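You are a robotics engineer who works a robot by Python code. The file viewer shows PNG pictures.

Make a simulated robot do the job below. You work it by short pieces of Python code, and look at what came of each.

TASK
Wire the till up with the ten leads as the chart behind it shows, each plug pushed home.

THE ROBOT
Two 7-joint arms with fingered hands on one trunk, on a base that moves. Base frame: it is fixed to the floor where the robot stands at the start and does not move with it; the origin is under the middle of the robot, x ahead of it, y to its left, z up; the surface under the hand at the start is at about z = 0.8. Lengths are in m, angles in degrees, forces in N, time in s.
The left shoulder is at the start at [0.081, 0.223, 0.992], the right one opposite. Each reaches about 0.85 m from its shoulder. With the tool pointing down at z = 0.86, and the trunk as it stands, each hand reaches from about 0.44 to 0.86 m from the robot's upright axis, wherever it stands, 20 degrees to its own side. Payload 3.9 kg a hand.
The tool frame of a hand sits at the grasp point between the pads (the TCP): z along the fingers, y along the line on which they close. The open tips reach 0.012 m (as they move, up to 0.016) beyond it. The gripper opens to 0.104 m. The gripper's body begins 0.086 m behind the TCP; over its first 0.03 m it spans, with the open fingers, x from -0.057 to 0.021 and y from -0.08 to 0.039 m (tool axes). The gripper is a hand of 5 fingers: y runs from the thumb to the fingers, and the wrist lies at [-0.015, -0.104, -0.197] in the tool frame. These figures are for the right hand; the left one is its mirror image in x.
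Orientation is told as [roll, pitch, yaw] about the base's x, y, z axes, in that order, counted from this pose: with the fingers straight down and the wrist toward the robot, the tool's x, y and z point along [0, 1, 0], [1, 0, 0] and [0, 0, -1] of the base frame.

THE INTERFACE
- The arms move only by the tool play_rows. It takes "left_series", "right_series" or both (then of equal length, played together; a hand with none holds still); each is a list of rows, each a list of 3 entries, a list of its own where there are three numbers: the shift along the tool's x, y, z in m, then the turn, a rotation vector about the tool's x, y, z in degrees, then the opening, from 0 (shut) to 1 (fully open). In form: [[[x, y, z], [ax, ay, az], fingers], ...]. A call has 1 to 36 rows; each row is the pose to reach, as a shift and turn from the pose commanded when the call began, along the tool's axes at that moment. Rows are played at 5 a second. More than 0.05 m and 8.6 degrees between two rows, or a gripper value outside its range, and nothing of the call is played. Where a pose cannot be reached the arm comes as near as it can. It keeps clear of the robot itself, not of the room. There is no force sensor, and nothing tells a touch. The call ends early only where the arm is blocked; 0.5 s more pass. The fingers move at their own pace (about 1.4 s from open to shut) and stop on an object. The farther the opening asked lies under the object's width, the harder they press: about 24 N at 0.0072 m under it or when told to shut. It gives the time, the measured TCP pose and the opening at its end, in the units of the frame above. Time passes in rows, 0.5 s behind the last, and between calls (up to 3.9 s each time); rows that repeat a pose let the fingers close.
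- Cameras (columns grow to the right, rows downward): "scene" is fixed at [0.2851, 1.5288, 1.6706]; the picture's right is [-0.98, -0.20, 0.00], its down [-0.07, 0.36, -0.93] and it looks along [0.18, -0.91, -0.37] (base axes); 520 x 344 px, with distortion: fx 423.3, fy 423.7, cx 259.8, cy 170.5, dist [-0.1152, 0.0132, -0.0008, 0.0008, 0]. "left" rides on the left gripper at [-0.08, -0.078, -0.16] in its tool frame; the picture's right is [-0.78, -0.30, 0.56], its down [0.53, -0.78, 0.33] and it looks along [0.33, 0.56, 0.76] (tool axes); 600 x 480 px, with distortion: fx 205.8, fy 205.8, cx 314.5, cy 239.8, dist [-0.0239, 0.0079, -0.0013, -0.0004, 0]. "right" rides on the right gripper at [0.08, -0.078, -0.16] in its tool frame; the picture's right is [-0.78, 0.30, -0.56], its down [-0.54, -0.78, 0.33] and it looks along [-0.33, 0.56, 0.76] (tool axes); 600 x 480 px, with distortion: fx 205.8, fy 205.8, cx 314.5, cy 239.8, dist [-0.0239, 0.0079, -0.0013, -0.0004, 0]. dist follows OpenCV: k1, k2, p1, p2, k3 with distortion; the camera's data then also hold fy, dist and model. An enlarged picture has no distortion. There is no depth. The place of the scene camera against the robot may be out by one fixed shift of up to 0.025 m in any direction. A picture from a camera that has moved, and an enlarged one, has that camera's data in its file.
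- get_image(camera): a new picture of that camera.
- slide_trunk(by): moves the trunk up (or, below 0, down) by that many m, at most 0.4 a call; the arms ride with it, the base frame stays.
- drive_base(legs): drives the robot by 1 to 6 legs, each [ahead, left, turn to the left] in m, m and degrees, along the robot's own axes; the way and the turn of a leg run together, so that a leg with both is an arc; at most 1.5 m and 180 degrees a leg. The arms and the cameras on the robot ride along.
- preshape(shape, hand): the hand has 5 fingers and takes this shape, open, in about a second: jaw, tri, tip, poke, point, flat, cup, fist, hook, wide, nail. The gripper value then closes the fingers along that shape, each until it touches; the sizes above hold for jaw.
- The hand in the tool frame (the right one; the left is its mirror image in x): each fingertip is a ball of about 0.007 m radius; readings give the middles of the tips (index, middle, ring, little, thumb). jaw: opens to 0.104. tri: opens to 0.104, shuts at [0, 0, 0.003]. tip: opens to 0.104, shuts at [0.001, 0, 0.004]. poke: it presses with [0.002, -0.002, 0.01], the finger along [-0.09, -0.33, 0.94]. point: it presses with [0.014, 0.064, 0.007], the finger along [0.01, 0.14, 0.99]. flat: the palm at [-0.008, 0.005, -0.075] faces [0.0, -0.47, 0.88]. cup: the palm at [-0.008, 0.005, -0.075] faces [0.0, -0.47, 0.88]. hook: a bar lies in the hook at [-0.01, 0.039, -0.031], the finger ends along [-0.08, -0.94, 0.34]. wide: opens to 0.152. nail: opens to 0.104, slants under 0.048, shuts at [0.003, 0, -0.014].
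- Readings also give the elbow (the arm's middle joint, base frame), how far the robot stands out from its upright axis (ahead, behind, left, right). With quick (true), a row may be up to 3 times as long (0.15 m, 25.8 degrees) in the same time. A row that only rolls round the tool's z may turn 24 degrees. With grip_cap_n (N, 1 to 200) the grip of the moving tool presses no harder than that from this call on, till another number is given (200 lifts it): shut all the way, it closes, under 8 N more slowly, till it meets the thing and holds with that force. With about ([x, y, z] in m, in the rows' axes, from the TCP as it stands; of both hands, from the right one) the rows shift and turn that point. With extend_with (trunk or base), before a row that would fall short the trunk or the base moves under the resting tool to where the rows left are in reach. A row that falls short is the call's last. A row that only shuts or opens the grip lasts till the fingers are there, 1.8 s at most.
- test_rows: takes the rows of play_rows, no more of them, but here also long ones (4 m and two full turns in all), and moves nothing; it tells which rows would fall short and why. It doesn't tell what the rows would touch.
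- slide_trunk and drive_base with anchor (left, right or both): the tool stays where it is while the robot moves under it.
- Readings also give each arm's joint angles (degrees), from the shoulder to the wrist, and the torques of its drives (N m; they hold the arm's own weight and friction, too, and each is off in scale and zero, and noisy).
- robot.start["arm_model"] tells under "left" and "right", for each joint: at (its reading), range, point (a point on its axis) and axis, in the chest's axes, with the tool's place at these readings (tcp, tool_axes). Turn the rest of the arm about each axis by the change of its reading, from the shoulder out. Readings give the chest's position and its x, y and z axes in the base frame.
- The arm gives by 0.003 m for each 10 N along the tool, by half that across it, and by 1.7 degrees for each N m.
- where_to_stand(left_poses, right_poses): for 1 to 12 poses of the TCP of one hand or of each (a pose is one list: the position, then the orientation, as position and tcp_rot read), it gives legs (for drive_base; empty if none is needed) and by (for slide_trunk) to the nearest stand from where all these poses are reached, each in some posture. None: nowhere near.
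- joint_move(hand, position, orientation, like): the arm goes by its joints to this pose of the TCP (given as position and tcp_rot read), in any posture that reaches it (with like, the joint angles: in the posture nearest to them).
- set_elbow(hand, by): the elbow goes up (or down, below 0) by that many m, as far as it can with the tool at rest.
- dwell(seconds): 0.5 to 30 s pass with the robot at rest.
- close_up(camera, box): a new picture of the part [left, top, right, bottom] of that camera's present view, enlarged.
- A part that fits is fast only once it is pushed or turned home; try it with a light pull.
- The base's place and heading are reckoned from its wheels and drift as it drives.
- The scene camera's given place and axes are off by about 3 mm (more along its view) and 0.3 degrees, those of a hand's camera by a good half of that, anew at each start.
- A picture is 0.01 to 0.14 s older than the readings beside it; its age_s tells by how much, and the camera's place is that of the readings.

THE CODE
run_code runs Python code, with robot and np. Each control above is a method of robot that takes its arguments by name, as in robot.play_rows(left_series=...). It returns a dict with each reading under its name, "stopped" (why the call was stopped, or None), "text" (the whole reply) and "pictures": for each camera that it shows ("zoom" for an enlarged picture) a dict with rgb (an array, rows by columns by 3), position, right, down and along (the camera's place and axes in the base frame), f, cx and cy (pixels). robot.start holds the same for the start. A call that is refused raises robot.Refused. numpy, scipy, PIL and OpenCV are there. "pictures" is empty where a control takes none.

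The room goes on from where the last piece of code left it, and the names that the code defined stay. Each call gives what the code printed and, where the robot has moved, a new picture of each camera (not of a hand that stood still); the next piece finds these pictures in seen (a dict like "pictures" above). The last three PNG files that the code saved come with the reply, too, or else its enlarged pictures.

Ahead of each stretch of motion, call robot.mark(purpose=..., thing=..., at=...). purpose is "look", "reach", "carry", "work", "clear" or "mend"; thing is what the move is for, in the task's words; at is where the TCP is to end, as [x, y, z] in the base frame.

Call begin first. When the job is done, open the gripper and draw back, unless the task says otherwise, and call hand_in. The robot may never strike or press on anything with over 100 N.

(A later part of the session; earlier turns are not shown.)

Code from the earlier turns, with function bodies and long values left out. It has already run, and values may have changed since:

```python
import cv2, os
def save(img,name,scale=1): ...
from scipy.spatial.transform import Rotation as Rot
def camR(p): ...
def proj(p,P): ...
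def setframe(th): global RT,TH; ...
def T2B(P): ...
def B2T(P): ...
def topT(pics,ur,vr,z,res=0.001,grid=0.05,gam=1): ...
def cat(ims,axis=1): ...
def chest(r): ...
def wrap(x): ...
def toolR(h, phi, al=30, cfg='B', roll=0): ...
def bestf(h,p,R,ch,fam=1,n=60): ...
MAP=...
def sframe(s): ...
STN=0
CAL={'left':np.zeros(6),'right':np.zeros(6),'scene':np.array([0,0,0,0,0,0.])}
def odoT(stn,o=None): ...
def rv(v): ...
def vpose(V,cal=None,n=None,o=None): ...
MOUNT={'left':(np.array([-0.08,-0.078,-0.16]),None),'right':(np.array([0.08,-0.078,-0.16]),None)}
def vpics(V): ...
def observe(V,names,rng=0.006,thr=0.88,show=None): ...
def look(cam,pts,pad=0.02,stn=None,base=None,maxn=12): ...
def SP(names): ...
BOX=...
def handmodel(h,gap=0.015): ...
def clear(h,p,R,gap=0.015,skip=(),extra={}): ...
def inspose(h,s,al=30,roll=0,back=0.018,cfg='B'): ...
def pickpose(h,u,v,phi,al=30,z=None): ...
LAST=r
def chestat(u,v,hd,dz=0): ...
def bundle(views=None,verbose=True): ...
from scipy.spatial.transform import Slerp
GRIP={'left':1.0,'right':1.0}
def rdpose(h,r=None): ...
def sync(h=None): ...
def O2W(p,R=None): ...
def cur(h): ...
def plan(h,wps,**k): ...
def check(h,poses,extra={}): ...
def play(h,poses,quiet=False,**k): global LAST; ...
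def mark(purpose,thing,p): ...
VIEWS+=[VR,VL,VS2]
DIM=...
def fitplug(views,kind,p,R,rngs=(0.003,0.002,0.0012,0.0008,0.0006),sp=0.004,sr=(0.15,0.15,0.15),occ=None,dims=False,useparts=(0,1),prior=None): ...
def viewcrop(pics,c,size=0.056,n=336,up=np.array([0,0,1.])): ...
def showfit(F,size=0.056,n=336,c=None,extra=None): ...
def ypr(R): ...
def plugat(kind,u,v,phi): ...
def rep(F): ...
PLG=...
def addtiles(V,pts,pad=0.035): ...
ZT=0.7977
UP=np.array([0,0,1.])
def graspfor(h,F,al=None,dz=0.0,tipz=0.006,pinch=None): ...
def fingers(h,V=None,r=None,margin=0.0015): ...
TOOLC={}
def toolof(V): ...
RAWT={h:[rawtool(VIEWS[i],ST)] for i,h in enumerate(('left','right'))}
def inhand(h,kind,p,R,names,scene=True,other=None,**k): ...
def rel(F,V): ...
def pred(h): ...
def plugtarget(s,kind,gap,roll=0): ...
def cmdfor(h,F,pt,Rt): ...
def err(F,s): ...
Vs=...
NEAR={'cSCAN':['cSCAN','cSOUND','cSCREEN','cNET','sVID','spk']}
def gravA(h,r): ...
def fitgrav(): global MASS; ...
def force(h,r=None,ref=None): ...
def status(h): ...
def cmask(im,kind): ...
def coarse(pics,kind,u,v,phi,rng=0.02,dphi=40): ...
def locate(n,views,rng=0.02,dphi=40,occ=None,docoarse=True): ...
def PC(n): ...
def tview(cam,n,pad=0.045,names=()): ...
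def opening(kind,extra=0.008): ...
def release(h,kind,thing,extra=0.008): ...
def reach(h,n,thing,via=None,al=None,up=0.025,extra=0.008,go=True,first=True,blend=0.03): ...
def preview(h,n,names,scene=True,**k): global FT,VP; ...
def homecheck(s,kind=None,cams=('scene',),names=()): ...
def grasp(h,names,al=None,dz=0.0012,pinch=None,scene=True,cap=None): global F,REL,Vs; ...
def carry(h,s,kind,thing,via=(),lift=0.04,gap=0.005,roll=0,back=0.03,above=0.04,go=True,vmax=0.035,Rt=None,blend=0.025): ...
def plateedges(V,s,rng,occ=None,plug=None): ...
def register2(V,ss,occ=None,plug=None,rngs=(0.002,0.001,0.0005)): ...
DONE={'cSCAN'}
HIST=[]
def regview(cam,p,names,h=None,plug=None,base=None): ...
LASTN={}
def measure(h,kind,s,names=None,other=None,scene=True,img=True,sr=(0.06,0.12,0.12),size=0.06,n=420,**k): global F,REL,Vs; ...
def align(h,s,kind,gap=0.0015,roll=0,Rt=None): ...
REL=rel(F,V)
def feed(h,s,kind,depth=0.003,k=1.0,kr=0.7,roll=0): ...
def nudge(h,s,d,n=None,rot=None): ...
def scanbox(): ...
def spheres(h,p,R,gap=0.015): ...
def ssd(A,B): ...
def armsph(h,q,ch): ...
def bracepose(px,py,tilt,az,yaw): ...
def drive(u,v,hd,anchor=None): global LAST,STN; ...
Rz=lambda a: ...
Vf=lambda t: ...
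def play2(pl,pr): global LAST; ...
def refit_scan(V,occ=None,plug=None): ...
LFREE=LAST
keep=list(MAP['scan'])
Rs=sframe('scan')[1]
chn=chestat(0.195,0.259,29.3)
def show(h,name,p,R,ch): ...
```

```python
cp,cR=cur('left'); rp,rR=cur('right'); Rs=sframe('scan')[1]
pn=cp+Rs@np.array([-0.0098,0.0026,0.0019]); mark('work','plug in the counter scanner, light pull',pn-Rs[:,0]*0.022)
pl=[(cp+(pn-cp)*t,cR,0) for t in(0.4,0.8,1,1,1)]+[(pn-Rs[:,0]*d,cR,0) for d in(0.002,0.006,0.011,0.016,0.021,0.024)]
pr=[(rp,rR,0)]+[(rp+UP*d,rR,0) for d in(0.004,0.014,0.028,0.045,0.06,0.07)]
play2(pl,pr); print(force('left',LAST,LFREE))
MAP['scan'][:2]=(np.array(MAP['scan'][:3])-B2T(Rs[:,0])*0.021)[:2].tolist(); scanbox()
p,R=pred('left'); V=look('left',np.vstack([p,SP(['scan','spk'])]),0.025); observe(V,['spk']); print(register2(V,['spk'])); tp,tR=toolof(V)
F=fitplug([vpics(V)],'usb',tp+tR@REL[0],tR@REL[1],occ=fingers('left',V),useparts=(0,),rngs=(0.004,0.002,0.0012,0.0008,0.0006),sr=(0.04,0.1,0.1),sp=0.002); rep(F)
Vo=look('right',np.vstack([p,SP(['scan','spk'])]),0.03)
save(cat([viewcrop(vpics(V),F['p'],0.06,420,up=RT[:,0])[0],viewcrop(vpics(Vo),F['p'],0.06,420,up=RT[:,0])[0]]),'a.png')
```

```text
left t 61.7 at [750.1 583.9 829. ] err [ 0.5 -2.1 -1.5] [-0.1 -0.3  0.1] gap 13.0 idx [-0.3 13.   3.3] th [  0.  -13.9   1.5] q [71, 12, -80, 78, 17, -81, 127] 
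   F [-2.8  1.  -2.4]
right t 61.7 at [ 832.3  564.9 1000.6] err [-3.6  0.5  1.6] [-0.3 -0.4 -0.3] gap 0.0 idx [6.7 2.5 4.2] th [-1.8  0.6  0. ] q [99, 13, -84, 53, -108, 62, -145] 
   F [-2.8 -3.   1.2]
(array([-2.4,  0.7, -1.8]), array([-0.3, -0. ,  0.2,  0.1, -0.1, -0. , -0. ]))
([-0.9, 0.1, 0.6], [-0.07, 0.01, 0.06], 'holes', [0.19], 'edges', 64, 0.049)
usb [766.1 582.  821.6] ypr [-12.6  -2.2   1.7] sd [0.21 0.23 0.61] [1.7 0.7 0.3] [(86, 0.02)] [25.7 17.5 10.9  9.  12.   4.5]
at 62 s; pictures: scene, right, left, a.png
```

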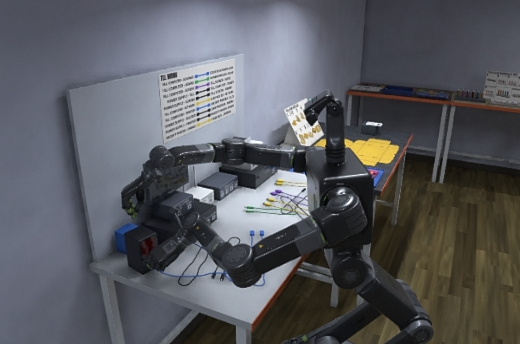

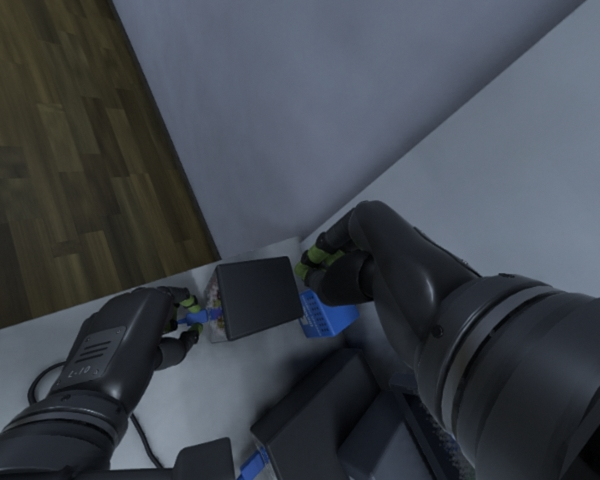

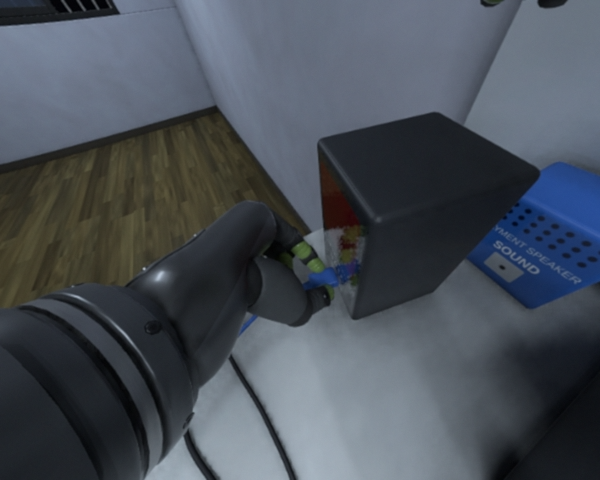

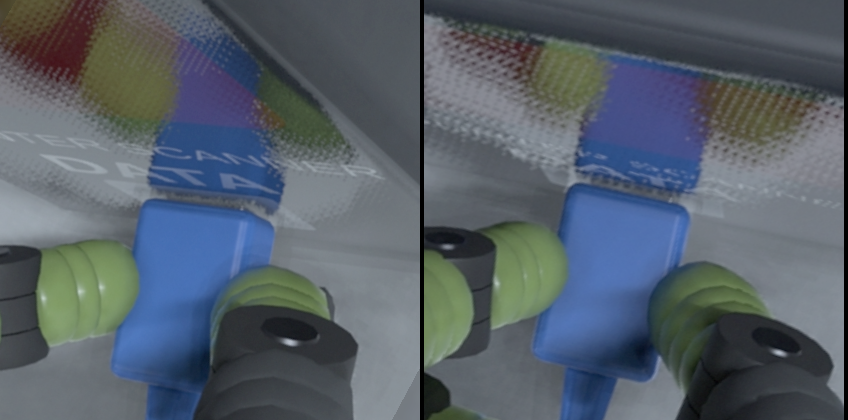

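```python
MAP['scan'][:2]=[0.7664,0.5819]; MAP['scan'][3]=-12.4; scanbox(); DONE.add('scan')
release('left','usb','plug in the counter scanner')
mark('reach','plug of the first black lead',PC('K1a'))
LAST=robot.preshape(shape='tip',hand='right'); GRIP['right']=1.0; status('right'); print(LAST['right_fingertips'])
lp,lR=cur('left'); PARK=T2B([0.33,0.85,0.97])
pl=plan('left',[(lp-lR[:,2]*0.025+UP*0.02,lR),(T2B([0.62,0.68,0.95]),lR),(PARK,lR)],blend=0.04); check('left',pl)
ALK=27; kind,u,v,phi=PLG['K1a']; gp,gR=graspfor('right',dict(zip(('p','R'),plugat(kind,u,v,phi))),ALK,dz=0.0012,tipz=0.0045); g=opening('bar',0.009); rp,rR=cur('right')
pr=plan('right',[(T2B([0.76,0.46,1.03]),toolR('right',70,8),0.6),(T2B([0.70,0.37,0.97]),toolR('right',0,20),g),(gp+UP*0.07,gR,g),(gp+UP*0.025,gR,g)],blend=0.05); check('right',pr)
pr=[(rp,rR,1.0)]*3+pr; n=max(len(pl),len(pr)); print(n,min(ssd(spheres('left',*pl[min(i,len(pl)-1)][:2])[0],spheres('right',*pr[min(i,len(pr)-1)][:2])[0]).min() for i in range(n)))
save(np.zeros((8,8,3)),'a.png')
```

```text
left t 63.9 at [746.3 587.2 829.2] err [-3.3  1.3 -1.3] [-0.2 -0.1 -0. ] gap 27.3 idx [-0.7 20.   4.3] th [ -0.1 -21.3   2.8] q [71, 12, -80, 78, 17, -81, 126] 
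   F [-0.4 -0.1 -0.8]
right t 64.8 at [ 832.3  565.1 1000.2] err [-3.7  0.7  1.2] [-0.3 -0.4 -0.3] gap 92.1 idx [ 2.3 53.7  3.7] th [  0.5 -56.3   2.7] q [99, 13, -84, 53, -108, 62, -145] 
   F [-3.5 -4.2  2.3]
[[0.0023, 0.0537, 0.0037], [-0.0089, -0.0043, -0.046], [-0.0235, -0.0092, -0.0523], [-0.0366, -0.0094, -0.0575], [0.0005, -0.0563, 0.0027]]
17 rows; min clear ((10.2, 'scanner', 'index'), 0) | every row is in reach
left fingertips at the last pose, as now bent (base frame): [[0.549, 0.749, 0.966], [0.505, 0.743, 1.004], [0.489, 0.748, 1.002], [0.476, 0.754, 1.001], [0.529, 0.714, 0.965]]
32 rows; min clear ((27.4, 'table', 'index'), 31) | right hand would fall short: row 26, 27, 28, 29, 30, 31, 32 (row 26: joint 7 at its end (1 is at the shoulder); short by 0.004 m and 143.0 degrees; another posture of the arm reaches the last pose; with extend_with the robot looks for a place from which the rows are in reach)
right fingertips at the last pose, as now bent (base frame): [[0.701, 0.145, 0.835], [0.764, 0.175, 0.874], [0.769, 0.191, 
35 0.03984465559898731
at 65 s; pictures: scene, right, left, a.png
```

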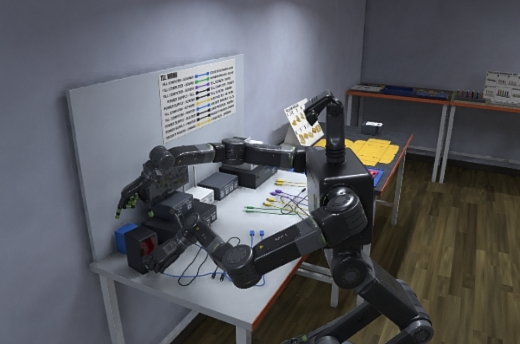

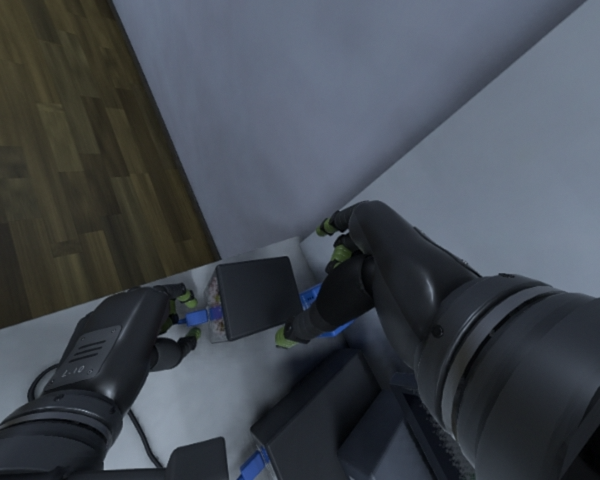

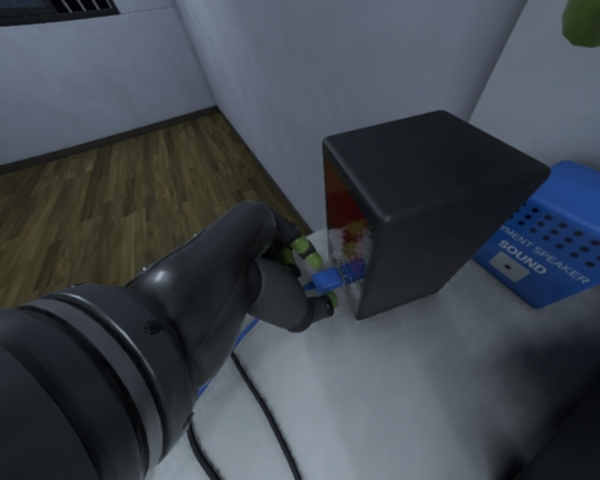

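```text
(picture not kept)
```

```python
def torows(start,poses):
    p0,R0_=start; out=[]; prev=np.zeros(3)
    for p,R,g in poses:
        w=np.degrees(Rot.from_matrix(R0_.T@R).as_rotvec()); n=np.linalg.norm(w)
        if n>90:
            w2=w*(n-360)/n
            if np.linalg.norm(w2-prev)<np.linalg.norm(w-prev): w=w2
        prev=w; out.append([(R0_.T@(p-p0)).round(5).tolist(),w.round(3).tolist(),round(float(g),4)])
    return out
sync('right'); rp,rR=cur('right')
pr=plan('right',[(T2B([0.76,0.46,1.03]),toolR('right',70,8),0.6),(T2B([0.70,0.37,0.97]),toolR('right',0,20),g),(gp+UP*0.07,gR,g),(gp+UP*0.025,gR,g)],blend=0.05); t=check('right',pr)
pr=[(rp,rR,1.0)]*3+pr
if 'every row' in t['text']:
    play2(pl,pr); a=preview('right','K1a',['cSOUND','cSCREEN','cNET','cPRN','cPOW']); save(a,'a.png')
```

```text
32 rows; min clear ((27.4, 'table', 'index'), 31) | every row is in reach
right fingertips at the last pose, as now bent (base frame): [[0.705, 0.143, 0.834], [0.767, 0.173, 0.873], [0.77, 0.191, 0.873], [0.773, 0.204, 0.873], [0.822, 0.142, 0.833]]
left t 75.3 at [327.4 851.3 969.8] err [-2.6  1.3 -0.2] [-0.2 -0.1  0.1] gap 27.3 idx [-0.7 20.   4.3] th [ -0.1 -21.3   2.8] q [69, 107, -70, 129, 53, -46, 100] 
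   F [ 1.7  1.5 -2.7]
right t 75.3 at [698.  340.9 834.7] err [ 1.2 -1.1 -0.5] [ 0.1 -0.2  0.3] gap 19.8 idx [ 0.  16.1  3.5] th [  0.2 -18.9   3.2] q [94, 7, -123, 44, -53, 110, 57] 
   F [0.3 0.7 0.8]
[] None
K1a score 1.00 centre [697.4 338.6 803.8] ypr [-76.3  -1.4   0. ] [(109, 0.04), (66, 0.46)]
at 75 s; pictures: scene, right, left, a.png
```

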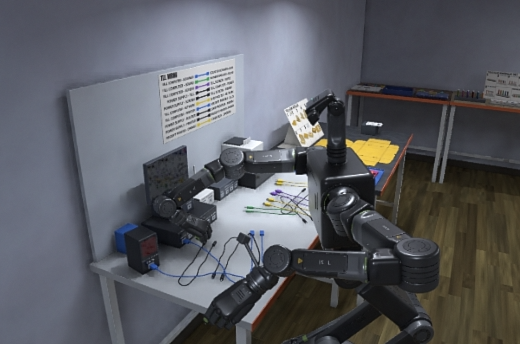

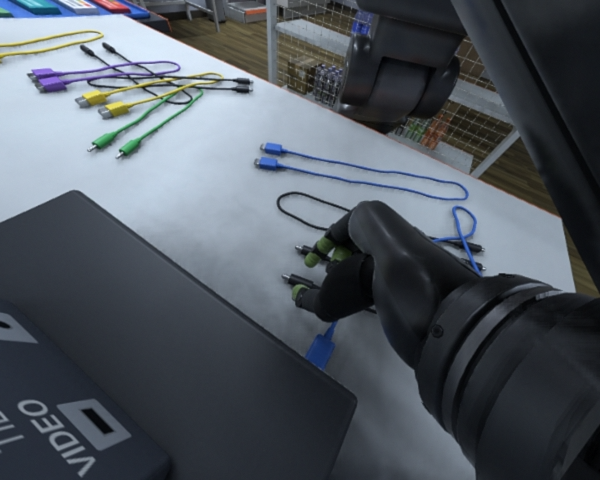

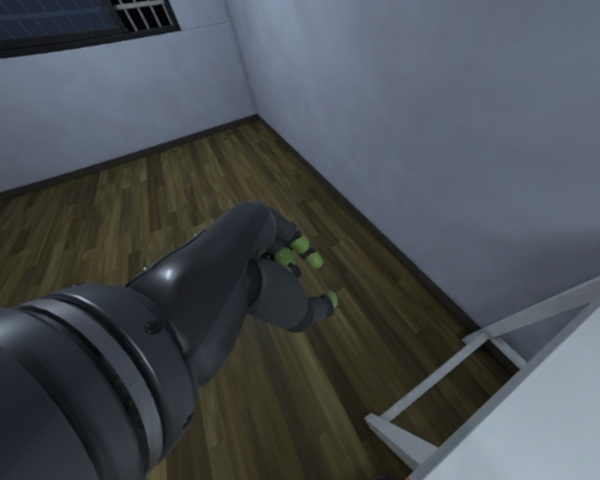

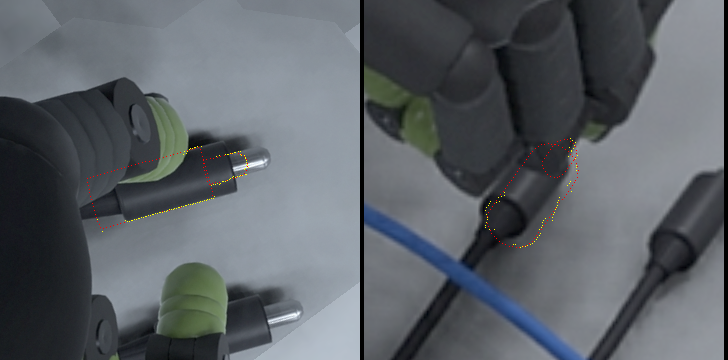

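```python
a=preview('right','K1a',['sVID','sPOW'],docoarse=True,rng=0.012,dphi=12); print((B2T(toolof(VP)[0])*1000).round(1)); save(a,'a.png')
```

```text
['sVID'] ([3.5, 1.7, -0.2], [-0.03, 0.06, 0.15], 0.07)
K1a score 0.52 centre [700.9 338.2 803.3] ypr [-76.9   0.7   0. ] [(124, 0.04), (77, 0.29)]
[702.6 343.7 834.7]
at 75 s; pictures: a.png
```

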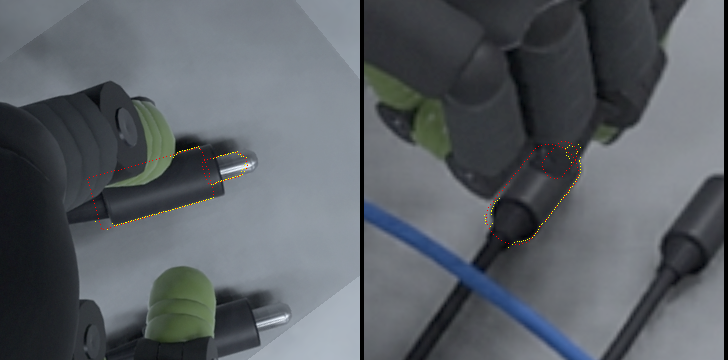

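```python
def locate(n,views,rng=0.02,dphi=40,occ=None,docoarse=True,spz=0.0005):
    kind,u,v,phi=PLG[n]; b=(1,u,v,phi)
    if docoarse: b=max(coarse(w,kind,u,v,phi,rng,dphi) for w in views)
    F=fitplug(views,kind,*plugat(kind,*b[1:]),sp=np.array([0.005,0.005,spz]),sr=(0.02,0.04,0.15),occ=occ,rngs=(0.004,0.003,0.002,0.0012,0.0008,0.0006))
    c=B2T(F['p']-F['R'][:,0]*DIM[kind][0]/2); a=ypr(F['R'])
    print(n,'score %.2f'%b[0],'centre',(c*1000).round(1),'ypr',a.round(1),F['st']); PLG[n]=(kind,c[0],c[1],a[0]); return F
PLG['K1a']=('bar',0.7015,0.3355,-76.5)
FT=locate('K1a',[vpics(VP)],occ=fingers('right',VP),docoarse=False,spz=0.002); a=showfit(FT,0.07,360)
if FT['st'][0][1]<0.08:
    RFREE=LAST; b=grasp('right',['sVID','sPOW'],al=ALK,dz=-0.001,scene=False); print(force('right',LAST,RFREE)); a=cat([a,b,viewcrop(vpics(look('scene',F['p'],0.03)),F['p'],0.07,360)[0]])
save(a,'a.png')
```

```text
K1a score 1.00 centre [701.7 335.9 804. ] ypr [-76.8   0.2   0.1] [(172, 0.04)]
right t 77.2 at [697.2 341.1 812. ] err [2.5 1.7 3.5] [ 0.3  0.1 -0.1] gap 6.9 idx [1.2 9.8 5.3] th [  0.5 -13.2   3.2] q [91, 6, -123, 41, -53, 109, 56] 
   F [ 0.1 -0.5 -8.2]
own [] None
bar [702.1 322.2 803.6] ypr [-91.    3.9  -0.4] sd [0.38 0.14 0.87] [0.6 1.2 0.6] [(129, 0.3)] [25.7 11.7 11.7  9.5  5.5  5.5]
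  in hand [12.9 -2.2 16.5] tool z 812.5
(array([-0.2, -1.2, -9. ]), array([ 0.4,  0.3, -0.3,  0.4,  0. , -0.1, -0.1]))
at 77 s; pictures: scene, right, a.png
```

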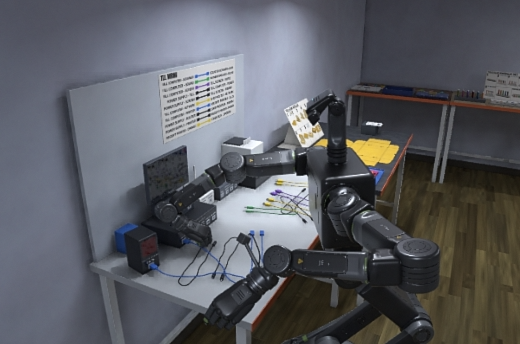

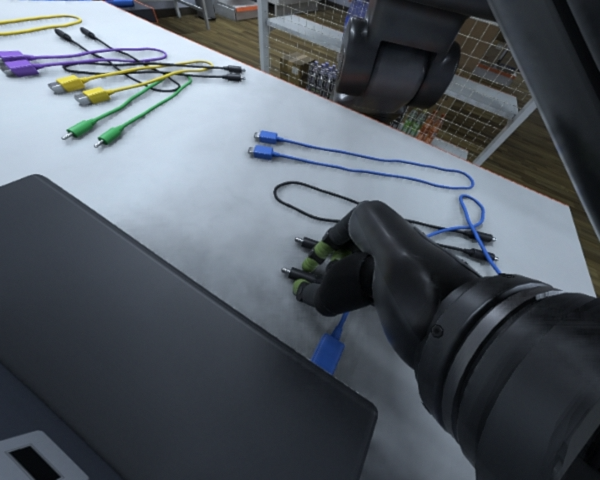

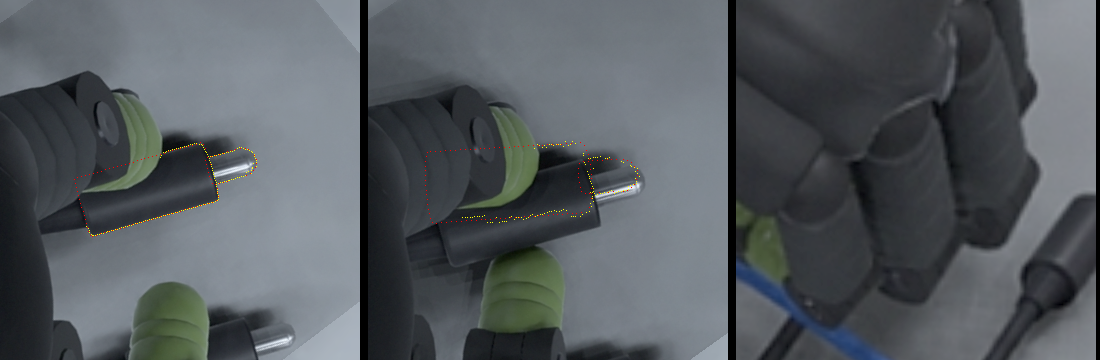

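```python
def fitheld(h,V,p,R,kind):
    global F,Vs,REL
    Vs=[V]; F=fitplug([vpics(V)],kind,p,R,occ=fingers(h,V),sp=np.array([0.003,0.003,0.0012]),sr=(0.04,0.06,0.12)); rep(F); REL=rel(F,V)
    print('  in hand',(REL[0]*1000).round(1),'tool z',round(toolof(V)[0][2]*1000,1)); return showfit(F,0.06,360)
def grasp(h,names=(),al=None,dz=0.0012,pinch=None,cap=None):
    gp,gR=graspfor(h,FT,al,dz=dz,tipz=0.0045,pinch=pinch); tp,tR=toolof(VP); cp,cR=cur(h); D=gR@tR.T; tgt=gp+D@(cp-tp); R=D@cR; ref=LAST
    w=[(tgt+UP*0.012,R),(tgt,R)] if np.linalg.norm((tgt-cp)[:2])>0.004 else [(tgt,R)]
    play(h,plan(h,w,vmax=0.015,wmax=6,acc=1.5,blend=0.006)+[(tgt,R,0.0)],**({'grip_cap_n':cap} if cap else {})); print('  dF',force(h,LAST,ref)[0])
    LASTN[h]=(STN,VP['n'].copy()); V,_=regview(h,FT['p']-FT['R'][:,0]*0.006,list(names))
    return fitheld(h,V,FT['p'],FT['R'],FT['kind'])
V=Vs[0]; V['n']=VP['n'].copy(); LASTN['right']=(STN,VP['n'].copy()); a=fitheld('right',V,FT['p'],FT['R'],'bar'); save(a,'a.png')
NEAR.update({'cPOW':['cPOW','cPRN','cNET','rNET','rPOW','sPOW'],'cPRN':['cPRN','cNET','cSCREEN','cPOW','rNET','rPOW','sPOW'],'cNET':['cNET','cSCREEN','cPRN','sPOW','sVID','rPOW'],'cSCREEN':['cSCREEN','cNET','cPRN','sPOW','sVID'],'cSOUND':['cSOUND','cSCREEN','cNET','cPRN','sVID','sPOW'],
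'pTILL':['pTILL','pSCREEN','pROUTER','pPRN','rPOW'],'pSCREEN':['pSCREEN','pROUTER','pPRN','prDATA'],'pROUTER':['pROUTER','pSCREEN','pPRN','prDATA'],'pPRN':['pPRN','pSCREEN','pROUTER','prDATA'],'rNET':['rNET','rPOW','pSCREEN','pROUTER'],'rPOW':['rPOW','rNET','pSCREEN','pROUTER'],
'sVID':['sVID','sPOW','rPOW'],'sPOW':['sPOW','sVID'],'prDATA':['prDATA','prPOW','prOPEN'],'prPOW':['prPOW','prDATA','prOPEN'],'prOPEN':['prOPEN','prPOW','prDATA','cash'],'cash':['cash','prOPEN','prPOW'],'spk':['spk']})
poses=carry('right','cPOW','bar','plug of the first black lead',via=[(0.69,0.27,0.875,0.45)],lift=0.035,go=False,above=0.03,back=0.025)
```

```text
bar [702.8 323.7 804.7] ypr [-76.8   0.4  -0. ] sd [0.22 0.08 0.5 ] [0.6 0.7 0.4] [(135, 0.05)] [25.7 11.7 11.7  9.5  5.5  5.5]
  in hand [14.   0.2 15.5] tool z 812.3
16 rows; min clear ((8.1, 'table', 'index'), 0) | every row is in reach
right fingertips at the last pose, as now bent (base frame): [[0.751, -0.048, 0.82], [0.723, -0.026, 0.862], [0.707, -0.018, 0.862], [0.694, -0.013, 0.863], [0.756, -0.025, 0.822]]
at 77 s; pictures: scene, a.png
```

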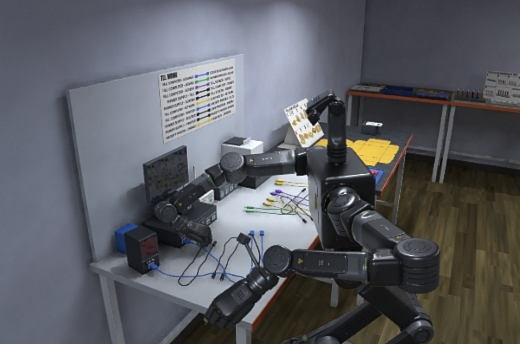

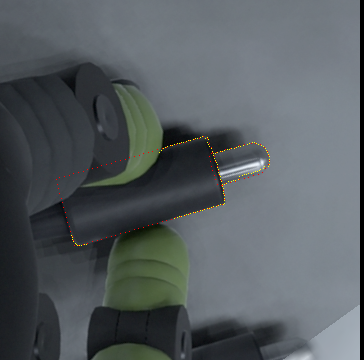

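```python
def carry(h,s,kind,thing,via=(),lift=0.04,gap=0.005,roll=0,back=0.03,above=0.04,go=True,vmax=0.035,Rt=None,blend=0.025,dzc=0.002):
    pt,Rp=plugtarget(s,kind,gap,roll); tp_,tR_=cmdfor(h,F,pt,Rp if Rt is None else Rt); tp_=tp_+UP*dzc; cp,cR=cur(h); d=sframe(s)[1][:,0]
    w=[(cp+UP*lift-F['R'][:,0]*lift*0.2,cR)]; n=len(via); sl=Slerp([0,1],Rot.from_matrix([cR,tR_]))
    for i,x in enumerate(via): w.append((T2B(x[:3]),sl(x[3] if len(x)>3 else (i+1)/(n+1)).as_matrix()))
    w+=[(tp_+UP*above-d*back,tR_),(tp_-d*0.012+UP*0.002,tR_),(tp_,tR_)]
    poses=plan(h,w,blend=blend,vmax=vmax); t=check(h,poses)
    if go and 'every row' in t['text']: mark('carry',thing,tp_); play(h,poses); return True
    return poses
def check(h,poses,extra={}):
    c=[(clear(h,p,R,g*0.104 if g>0.05 else 0.015,extra=extra)[0],i) for i,(p,R,g) in enumerate(poses)]
    t=robot.test_rows(**{h+'_series':torows(cur(h),poses[:36] if len(poses)<=36 else [poses[i] for i in np.linspace(0,len(poses)-1,36).round().astype(int)])})
    print(len(poses),'rows; min clear',min(c),'|',t['text'].split('\n')[0][:400]); return t
ok=carry('right','cPOW','bar','plug of the first black lead',via=[(0.69,0.27,0.85,0.3)],lift=0.028,above=0.02,back=0.025,dzc=0.003)
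if ok is True: LASTN.pop('right'); measure('right','bar','cPOW',n=500)
```

```text
15 rows; min clear ((8.4, 'table', 'index'), 0) | every row is in reach
right t 81.5 at [734.  163.5 826.3] err [ 1.9 -0.2 -1.9] [0.3 0.3 0.1] gap 0.0 idx [ 2.6 -4.5  0.4] th [-6.6  1.1  1.1] q [107, 43, -132, 114, -110, 98, 23] 
   F [-3.3  1.4  2.6]
  own ['cPOW', 'cPRN', 'cNET', 'rNET', 'rPOW', 'sPOW'] ([1.4, 4.1, 0.1], [-0.07, 0.21, -0.07], 'holes', [0.36, 0.36, 0.34, 0.26, 0.29, 0.23], 'edges', 379, 0.027)
  vs cPOW tip [-0.53 -0.15 -1.89] face -10.0 ypr [4.5 1.9 0.4] sd [0.17 0.82 1.79] [0.6 6.  2.8] [(18, 0.15)]
  vs cPOW tip [-0.55 -0.32 -2.  ] face -9.9 ypr [4.4 7.3 0.6] sd [0.09 0.22 0.26] [0.6 1.3 1.2] [(20, 0.2), (53, 0.45)]
  in hand [14.7  0.1 15.3] actual-cmd [ 1.6  3.5 -0.5]
at 82 s; pictures: scene, right, a.png
```

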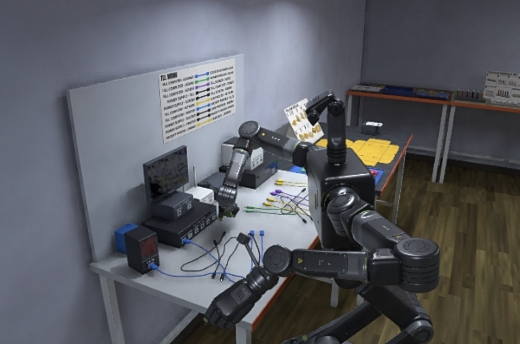

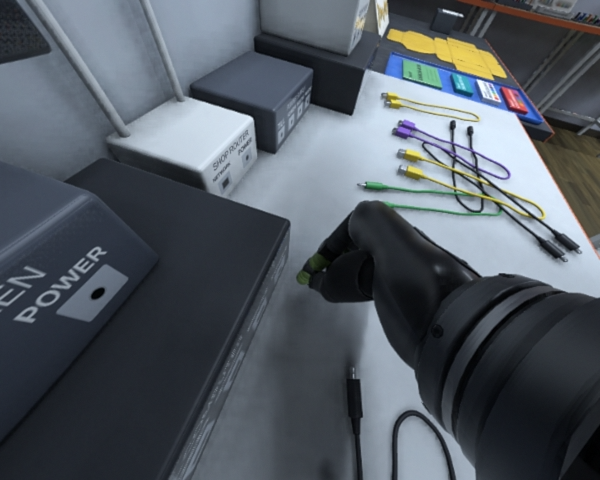

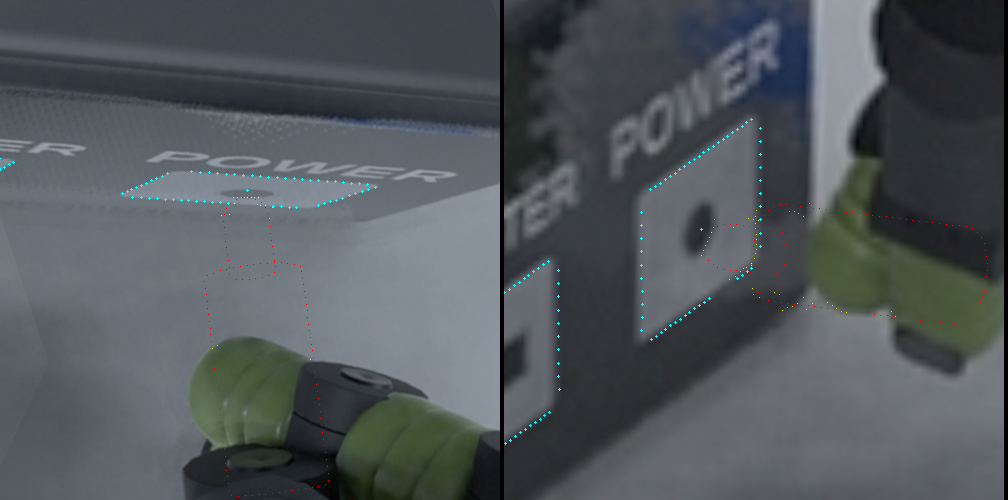

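```python
Vt=look('right',T2B([[0.69,0.25,0.804],[0.68,0.29,0.804],[0.66,0.33,0.804],[0.62,0.26,0.804]]),0.03); Vt['n']=Vs[0]['n'].copy()
Vsc=look('scene',T2B([[0.69,0.27,0.804],[0.65,0.36,0.804],[0.62,0.5,0.804],[0.52,0.5,0.804]]),0.06)
save(cat([topT(vpics(Vt),[0.58,0.78],[0.2,0.42],0.804,res=0.0005,grid=0.02,gam=0.7),topT(vpics(Vsc),[0.42,0.78],[0.2,0.62],0.804,res=0.0008,grid=0.02,gam=0.7)]),'a.png')
mark('mend','plug of the first black lead',T2B([0.69,0.27,0.81]))
LAST=robot.preshape(shape='nail',hand='right'); GRIP['right']=1.0; status('right'); print(LAST['right_fingertips'])
```

```text
right t 85.4 at [734.  163.2 826.3] err [ 1.8 -0.5 -1.9] [0.3 0.3 0.1] gap 94.9 idx [ 0.7 55.8  2.7] th [ -0.8 -56.2   2.1] q [107, 43, -132, 114, -110, 98, 23] 
   F [-3.1  1.   2.1]
[[0.0007, 0.0558, 0.0027], [-0.0096, -0.0039, -0.0468], [-0.0251, -0.0073, -0.0562], [-0.036, -0.0079, -0.0621], [-0.0008, -0.0562, 0.0021]]
at 85 s; pictures: scene, right, a.png
```

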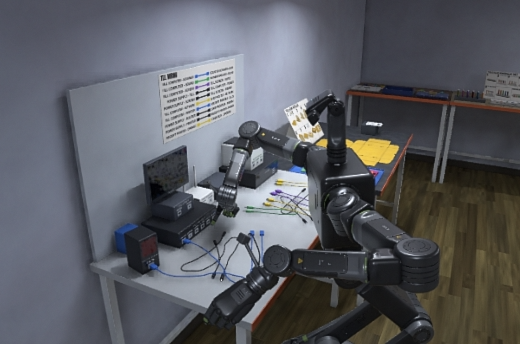

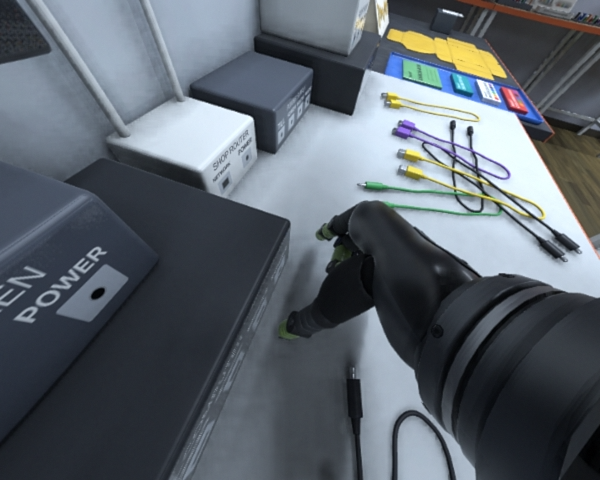

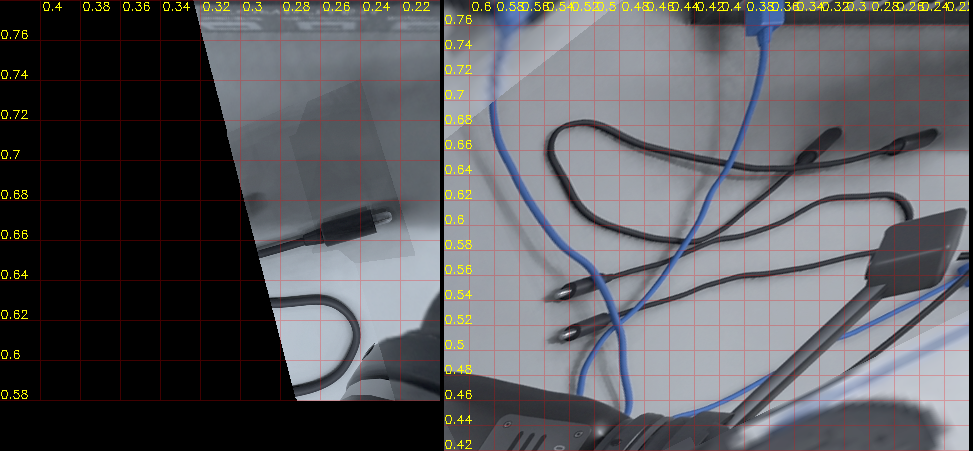

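```python
PLG['K1a']=('bar',0.667,0.245,-76); FT=locate('K1a',[vpics(Vt),vpics(Vsc)],rng=0.01,dphi=16)
PLG['K1b']=('bar',0.665,0.326,-52)
ok=reach('right','K1a','plug of the first black lead',al=25,up=0.014,extra=0.010,via=[(T2B([0.70,0.20,0.875]),toolR('right',-35,26),0.3)])
print(LAST['right_fingertips'])
if ok is True:
    LASTN['right']=(STN,np.array([0.003,0.003,0,0,0,0])); VP,_=regview('right',PC('K1a'),['sVID','sPOW']); addtiles(VP,np.array([cur('right')[0],PC('K1a')]),0.03); print(list(VP['obs']),(VP['n'][:3]*1000).round(1))
    FT=locate('K1a',[vpics(VP)],occ=None,docoarse=False,spz=0.002); tp,tR=toolof(VP); ft=np.array(LAST['right_fingertips'])[[0,4]]@tR.T+tp; ims=[]
    for v in (vpics(VP),vpics(look('scene',tp,0.04))):
        im,cam=viewcrop(v,(tp+FT['p'])/2,0.08,560,up=UP if v[0]['f']>2000 else RT[:,0])
        for x in ft: cv2.circle(im,tuple(np.round(proj(cam,x)).astype(int)),int(0.007*cam['f']/np.linalg.norm(x-cam['position'])),(255,0,0),1)
        ims.append(im)
    save(cat(ims),'a.png')
```

```text
K1a score 0.55 centre [666.3 245.8 804.1] ypr [-74.3   0.8  -0. ] [(225, 0.03), (107, 0.24)]
15 rows; min clear ((16.4, 'table', 'index'), 14) | every row is in reach
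right t 90.8 at [668.1 250.  824.5] err [ 3.1 -0.7  0.2] [0.1 0.1 0.1] gap 23.4 idx [  2.1  17.6 -13.6] th [  2.3 -19.5 -16.2] q [97, 28, -117, 78, -60, 103, 67] 
   F [0.5 0.6 0.8]
[[0.0021, 0.0176, -0.0136], [-0.0096, -0.0039, -0.0468], [-0.0252, -0.0065, -0.055], [-0.0361, -0.0076, -0.0599], [0.0023, -0.0195, -0.0162]]
[] [3. 3. 0.]
K1a score 1.00 centre [665.1 245.9 805.9] ypr [-74.5   0.9  -0. ] [(190, 0.04)]
at 91 s; pictures: scene, right, a.png
```

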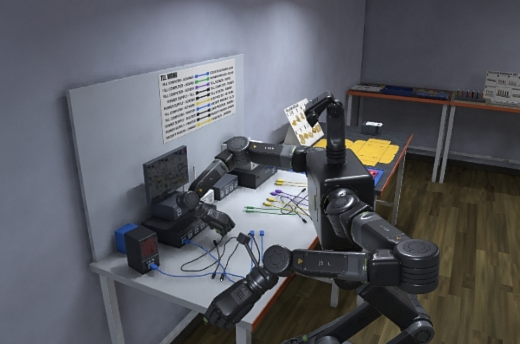

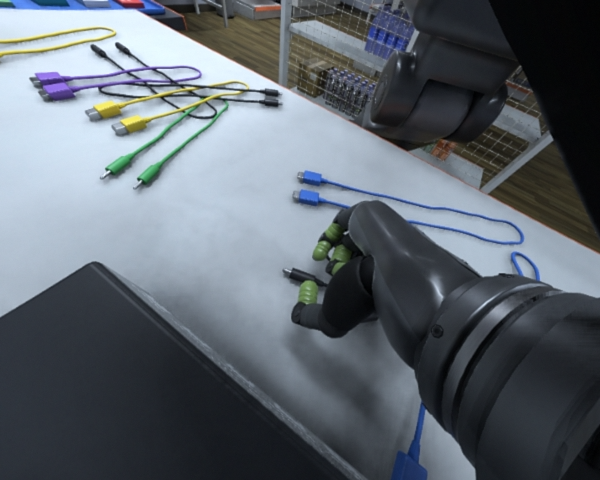

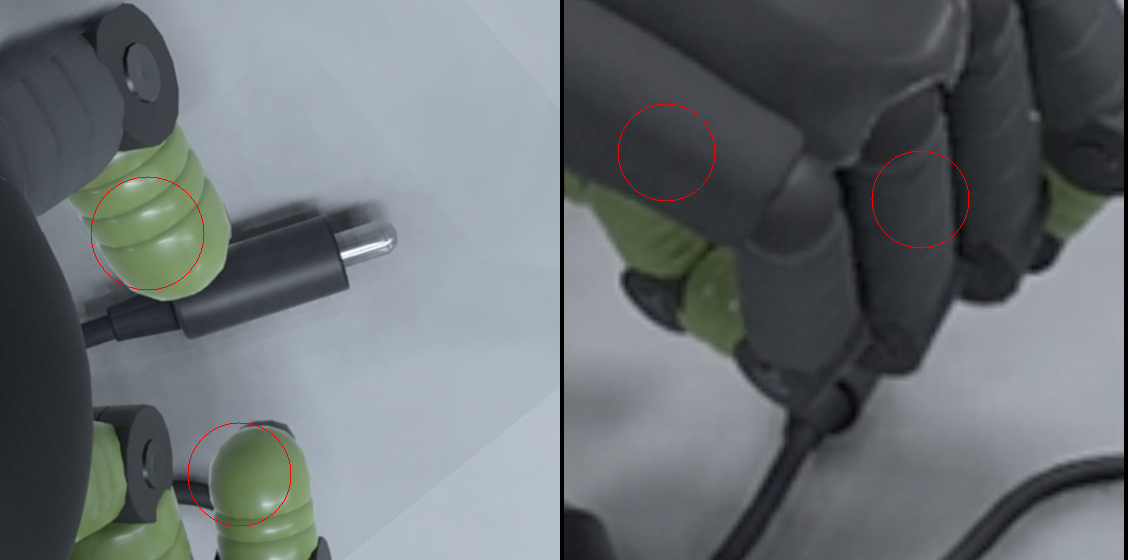

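```python
extra=[]
for s,r,f,vs in HIST:
    V=vs[0]; V['obs'].pop('scan',None)
    if len(V['obs'])>=3: extra.append(V)
print(len(extra),[ (V['cam'],V['stn']) for V in extra])
keepscan=list(MAP['scan']); MAP['scan']=[0.7839,0.5795,0.8215,-13.5,'usb']
VIEWS+=extra; oldmap={s:np.array(MAP[s][:3]) for s in MAP}; bundle(); MAP['scan']=keepscan
print('map shift',(np.mean([np.array(MAP[s][:3])-oldmap[s] for s in MAP if s!='scan'],0)*1000).round(2))
for V in VIEWS: print(V['cam'],V['stn'],(V['n'][:3]*1000).round(1),np.degrees(V['n'][3:]).round(2))
print([(a*1000).round(1).tolist() for a,b in RAWT['right']]); print([(a*1000).round(1).tolist() for a,b in RAWT['left']])
save(np.zeros((8,8,3)),'a.png')
```

```text
1 [('right', 2)]
left [0.4 0.4 2.8] [ 0.11  0.04 -0.07]
right [ 1.6  1.6 -5.2] [-0.02  0.08  0.07]
scene [15.8 -6.8  1.6] [ 0.11  0.16 -0.12]
odo 1 [ 0.2 -0.2] -0.19
odo 2 [2.2 2.8] 0.13
skew 0.11 cost 31.2 maxres [0.07, 0.1, 0.21, 0.06, 0.14, 0.23, 0.07, 0.07, 0.23, 0.03, 0.11, 0.09]
{'cSCAN': [763.3, 386.7, 822.7], 'cSOUND': [763.2, 342.8, 822.7], 'cSCREEN': [763.1, 298.8, 822.7], 'cNET': [763.0, 254.8, 822.7], 'cPRN': [762.9, 210.9, 822.7], 'cPOW': [762.8, 166.9, 822.7], 'sVID': [833.0, 311.6, 892.7], 'sPOW': [832.9, 241.7, 892.6], 'rNET': [868.4, 83.0, 822.7], 'rPOW': [868.3, 27.1, 822.7], 'pTILL': [848.3, -48.8, 822.7], 'scan': [783.5, 578.5, 822.7], 'spk': [901.1, 505.6, 822.7], 'pSCREEN': [848.2, -92.8, 822.7], 'pROUTER': [848.1, -136.8, 822.7], 'pPRN': [848.0, -180.8, 822.7], 'prDATA': [798.0, -280.8, 907.4], 'prPOW': [797.9, -324.8, 907.4], 'prOPEN': [798.0, -368.7, 907.4], 'cash': [757.8, -444.4, 822.7]}
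map shift [-1.12 -1.24  1.2 ]
left 0 [ 0.2  0.1 -0.2] [-0.07 -0.02  0.01]
right 0 [0.5 0.2 0.8] [ 0.04 -0.04 -0.05]
scene 0 [0. 0. 0.] [0. 0. 0.]
left 0 [-0.6  0.   0. ] [-0.03  0.04  0.03]
right 0 [-0.1 -0.3 -0.1] [ 0.07  0.03 -0.07]
scene 0 [0. 0. 0.] [0. 0. 0.]
right 1 [ 0.   0.3 -0.4] [-0.02  0.02  0.06]
left 1 [ 0.  -0.5  0.3] [-0.01 -0.06 -0.11]
scene 1 [0. 0. 0.] [0. 0. 0.]
left 1 [-0.1  0.2 -0.6] [-0.    0.    0.06]
right 2 [-0.1 -0.4  0.2] [-0.04  0.04  0.02]
right 2 [0.1 0.4 0.1] [-0.07  0.06 -0.04]
[[-2.5, 34.4, 192.7], [-2.2, 35.0, 190.3], [-4.2, 35.3, 190.9], [-3.8, 35.6, 191.5], [-3.8, 35.6, 191.6], [-2.3, 33.6, 192.9], [-2.3, 33.6, 192.9], [-3.0, 36.7, 191.2], [-4.0, 36.1, 192.6], [-3.9, 36.7, 190.5]]
[[4.0, 36.0, 192.8], [4.1, 35.9, 193.1], [5.3, 37.0, 192.4], [5.5, 36.5, 190.7], [5.4, 36.4, 193.1], [4.9, 35.2, 193.0], [3.9, 36.2, 190.9], [6.3, 36.1, 192.6], [4.4, 35.2, 193.0], [4.0, 36.3, 193.0], [5.0, 37.5, 191.8], [4.4, 34.9, 191.2], [3.4, 37.2, 193.0], [6.4, 35.6, 191.4], [4.3, 34.5, 191.7], [3.5, 34.8, 192.7], [4.2, 34.8, 192.7], [4.2, 36.5, 194.1], [4.2, 35.9, 193.2], [3.4, 37.1, 192.3], [4.8, 35.7, 193.2], [4.9, 35.5, 192.0]]
at 91 s; pictures: a.png
```

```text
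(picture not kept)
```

```python
sh=np.array([-0.0011,-0.0012,0.0012]); ZT+=sh[2]; MAP['scan'][:3]=(np.array(MAP['scan'][:3])+sh).tolist()
for k in BOX: BOX[k]=(BOX[k][0]+sh,)+BOX[k][1:]
scanbox()
for k,a in PLG.items(): PLG[k]=(a[0],a[1]+sh[0],a[2]+sh[1],a[3])
NOM={}
for h in('left','right'):
    Rt=Rot.from_matrix([b for a,b in RAWT[h]]).mean().as_matrix(); NOM[h]=(-Rt@MOUNT[h][0],Rt); print(h,NOM[h][0])
def settool(h,lst=None):
    t,Rt=NOM[h]; c=CAL[h]; Rc=rv(c[3:]); TOOLC[h]=(Rc.T@(t-c[:3]),Rc.T@Rt)
for h in NOM: settool(h)
def campose(h,p=None):
    """hand pose (odometry frame) from the camera's place, which reads with less noise"""
    p=robot.get_image(camera=h)['pictures'][h] if p is None else p; R=Rot.from_matrix(camR(p).T).as_matrix(); return p['position']+R@NOM[h][0],R@NOM[h][1]
def tipcircles(h,V,size=0.07,n=490,c=None,r=None):
    tp,tR=toolof(V); ft=np.array((r or LAST)[h+'_fingertips'])[[0,4]]@tR.T+tp; im,cam=viewcrop(vpics(V),ft.mean(0) if c is None else c,size,n,up=tR[:,0]*(1 if h=='right' else -1))
    for x in ft: cv2.circle(im,tuple(np.round(proj(cam,x)).astype(int)),int(0.007*cam['f']/np.linalg.norm(x-cam['position'])),(255,0,0),1)
    return im
VP['n']=np.zeros(6); LASTN={}
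FT=locate('K1a',[vpics(VP)],docoarse=False,spz=0.002); print(B2T(toolof(VP)[0])*1000)
save(cat([tipcircles('right',VP),tipcircles('right',HIST[-1][3][0],r=HIST[-1][1])]),'a.png')
```

```text
left [0.00385313 0.03537274 0.19187997]
right [-0.00389671  0.03558655  0.19183955]
K1a score 1.00 centre [665.2 244.4 807. ] ypr [-74.6   1.   -0. ] [(190, 0.04)]
[667.10451569 249.99920093 824.02078254]
at 91 s; pictures: a.png
```

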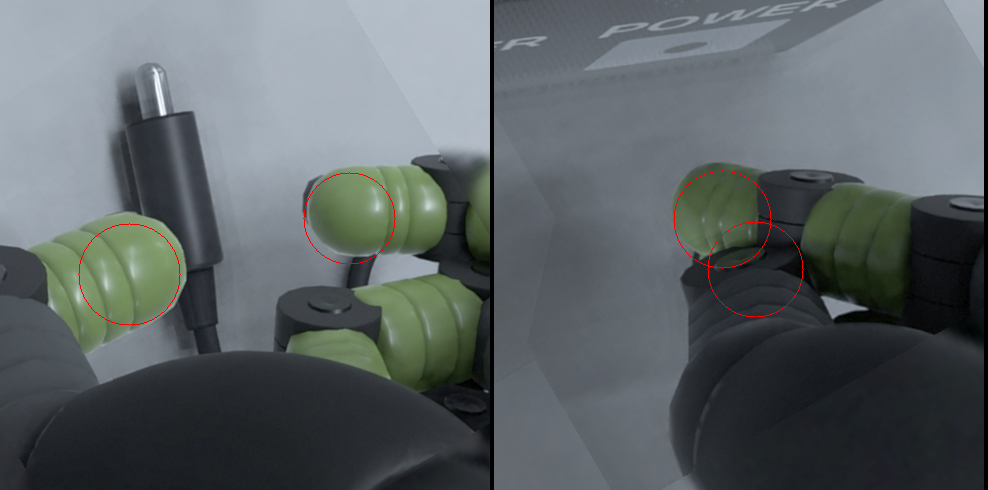

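```python
def dimfit(V,F,occ=None):
    kind=F['kind']; p=F['p']+(F['p']-vpose(V)[0])*((ZT+DIM[kind][2]/2-F['p'][2])/(F['p'][2]-vpose(V)[0][2])); R=RT@Rot.from_euler('z',ypr(F['R'])[0],degrees=True).as_matrix()
    G=fitplug([vpics(V)],kind,p,R,sp=np.array([0.003,0.003,0.00005]),sr=(0.003,0.003,0.1),occ=occ,dims=True,rngs=(0.001,0.0006,0.0005)); rep(G); return G
G=dimfit(VP,FT); DIM['bar']=[0.026,0.012,0.012,0.0095,0.0055,0.0055]
FT=locate('K1a',[vpics(VP)],docoarse=False,spz=0.0007)
def grasp(h,names=(),al=25,height=0.0085,pinch=0.0155,cap=None,close=True):
    """tips' middle (as they read now) goes over the plug's axis; the lower ball's centre to the given height"""
    tp,tR=toolof(VP); cp,cR=cur(h); ft=np.array(LAST[h+'_fingertips'])[[0,4]]; mid=ft.mean(0); mid[1]=0.5*mid[1]
    gR=toolR(h,ypr(FT['R'])[0],al); c=FT['p']-FT['R'][:,0]*pinch; gp=c-gR@mid; gp[2]=ZT+height-(gR@ft[0])[2]
    D=gR@tR.T; tgt=gp+D@(cp-tp); R=D@cR; ref=LAST; print('  move',(B2T(tgt-cp)*1000).round(1))
    w=[(tgt+UP*0.013,R),(tgt,R)] if np.linalg.norm((tgt-cp)[:2])>0.004 and cp[2]-tgt[2]>0.016 else [(tgt,R)]
    play(h,plan(h,w,vmax=0.015,wmax=6,acc=1.5,blend=0.006)+([(tgt,R,0.0)] if close else []),**({'grip_cap_n':cap} if cap else {})); print('  dF',force(h,LAST,ref)[0])
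    LASTN[h]=(STN,VP['n'].copy()); V,_=regview(h,FT['p']-FT['R'][:,0]*0.010,list(names))
    return fitheld(h,V,FT['p'],FT['R'],FT['kind'])
def fingers(h,V=None,r=None,margin=0.0015):
    r=LAST if r is None else r; p,R=O2W(*rdpose(h,r)) if V is None else toolof(V); ft=np.array(r[h+'_fingertips'])
    S,N=handmodel(h,ft[0,1]-ft[4,1]-0.014,r[h+'_shape']); S=S.copy(); N=np.array(N)
    for n,i in(('index',0),('thumb',4)):
        k=np.where(N==n)[0]; w=np.clip(1+(S[k,2]-S[k[0],2])/0.09,0,1)[:,None]; S[k,:3]+=w*(ft[i]-S[k[0],:3])
    S=S[(N!='cam')&(N!='wrist')]
    return np.column_stack([S[:,:3]@R.T+p,S[:,3]+margin])
def handmodel(h,gap=0.015,shape=None):
    shape=shape or LAST[h+'_shape']; g=gap/2+0.007; e=g-0.0145
    if shape=='nail' and gap<0.05:
        ix=[(0.002,g,-0.0136,0.007),(0.003,g+0.019,-0.026,0.0085),(0.006,0.041+e*0.4,-0.049,0.0095),(0.008,0.026,-0.088,0.012)]
        th=[(0.002,-g,-0.0162,0.008),(0.002,-g-0.025,-0.027,0.0095),(0.001,-0.043-e*0.4,-0.058,0.013),(0.003,-0.038,-0.095,0.018)]
    else:
        ix=[(0.001,g,0.004,0.007),(0.003,0.028+e*0.6,-0.016,0.0085),(0.006,0.035+e*0.2,-0.043,0.0095),(0.008,0.026,-0.088,0.012)]
        th=[(0,-g,0.003,0.008),(0,-0.026-e*0.65,-0.024,0.0095),(0,-0.035-e*0.3,-0.058,0.013),(0.003,-0.038,-0.095,0.018)]
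    ch={'index':ix,'thumb':th,
    'mid':[(-0.009,0.028,-0.09,0.012),(-0.01,0.032,-0.04,0.009),(-0.01,0.008,-0.029,0.008),(-0.009,-0.004,-0.047,0.007)],
    'ring':[(-0.028,0.025,-0.087,0.012),(-0.027,0.028,-0.043,0.009),(-0.025,0.003,-0.036,0.008),(-0.025,-0.008,-0.055,0.007)],
    'lit':[(-0.047,0.02,-0.082,0.011),(-0.043,0.022,-0.043,0.009),(-0.04,0,-0.040,0.008),(-0.0375,-0.008,-0.06,0.007)],
    'palm1':[(0.008,0.02,-0.095,0.016),(0.0,-0.04,-0.125,0.024)],'palm2':[(-0.042,0.012,-0.09,0.016),(-0.033,-0.04,-0.12,0.024)],
    'wrist':[(-0.015,-0.06,-0.138,0.038),(-0.015,-0.104,-0.197,0.062)],'cam':[(0.03,-0.085,-0.17,0.02),(0.087,-0.089,-0.175,0.034)]}
    S=[];N=[]
    for n,c in ch.items():
        c=np.array(c)
        for a,b in zip(c[:-1],c[1:]):
            k=max(2,int(np.linalg.norm((b-a)[:3])/(0.6*min(a[3],b[3])))+1)
            for s in np.linspace(a,b,k): S.append(s);N.append(n)
    S=np.array(S)
    if h=='left': S[:,0]*=-1
    return S,N
mark('reach','plug of the first black lead',PC('K1a'))
a=grasp('right',['sVID'],al=25,height=0.007,cap=6)
save(cat([a,tipcircles('right',Vs[0],0.06,360),viewcrop(vpics(look('scene',F['p'],0.03)),F['p'],0.07,360)[0]]),'a.png')
```

```text
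bar [667.8 231.5 804.7] ypr [-74.3  -0.   -0. ] sd [0.03 0.05 0.05] [0.6 0.2 0.1] [(193, 0.01)] [25.5 11.9 11.7  9.5  5.4  5.5]
K1a score 1.00 centre [663.9 243.8 803.7] ypr [-74.1  -0.5   0. ] [(195, 0.02)]
  move [ -3.1  -8.1 -31.3]
right t 92.7 at [663.8 243.9 793.2] err [1.5 0.4 0.3] [0.3 0.3 0.2] gap 10.9 idx [  4.6  11.  -13.4] th [  3.7 -14.  -14.6] q [94, 28, -118, 77, -62, 100, 66] 
   F [ 0.9  0.3 -2.2]
  dF [ 0.4 -0.4 -3. ]
bar [667.2 231.7 802.4] ypr [-74.2   1.6   0. ] sd [0.2  0.06 0.43] [0.6 0.6 0.3] [(148, 0.02)] [26.  12.  12.   9.5  5.5  5.5]
  in hand [15.9  0.1 -3.5] tool z 792.6
at 93 s; pictures: scene, right, a.png
```

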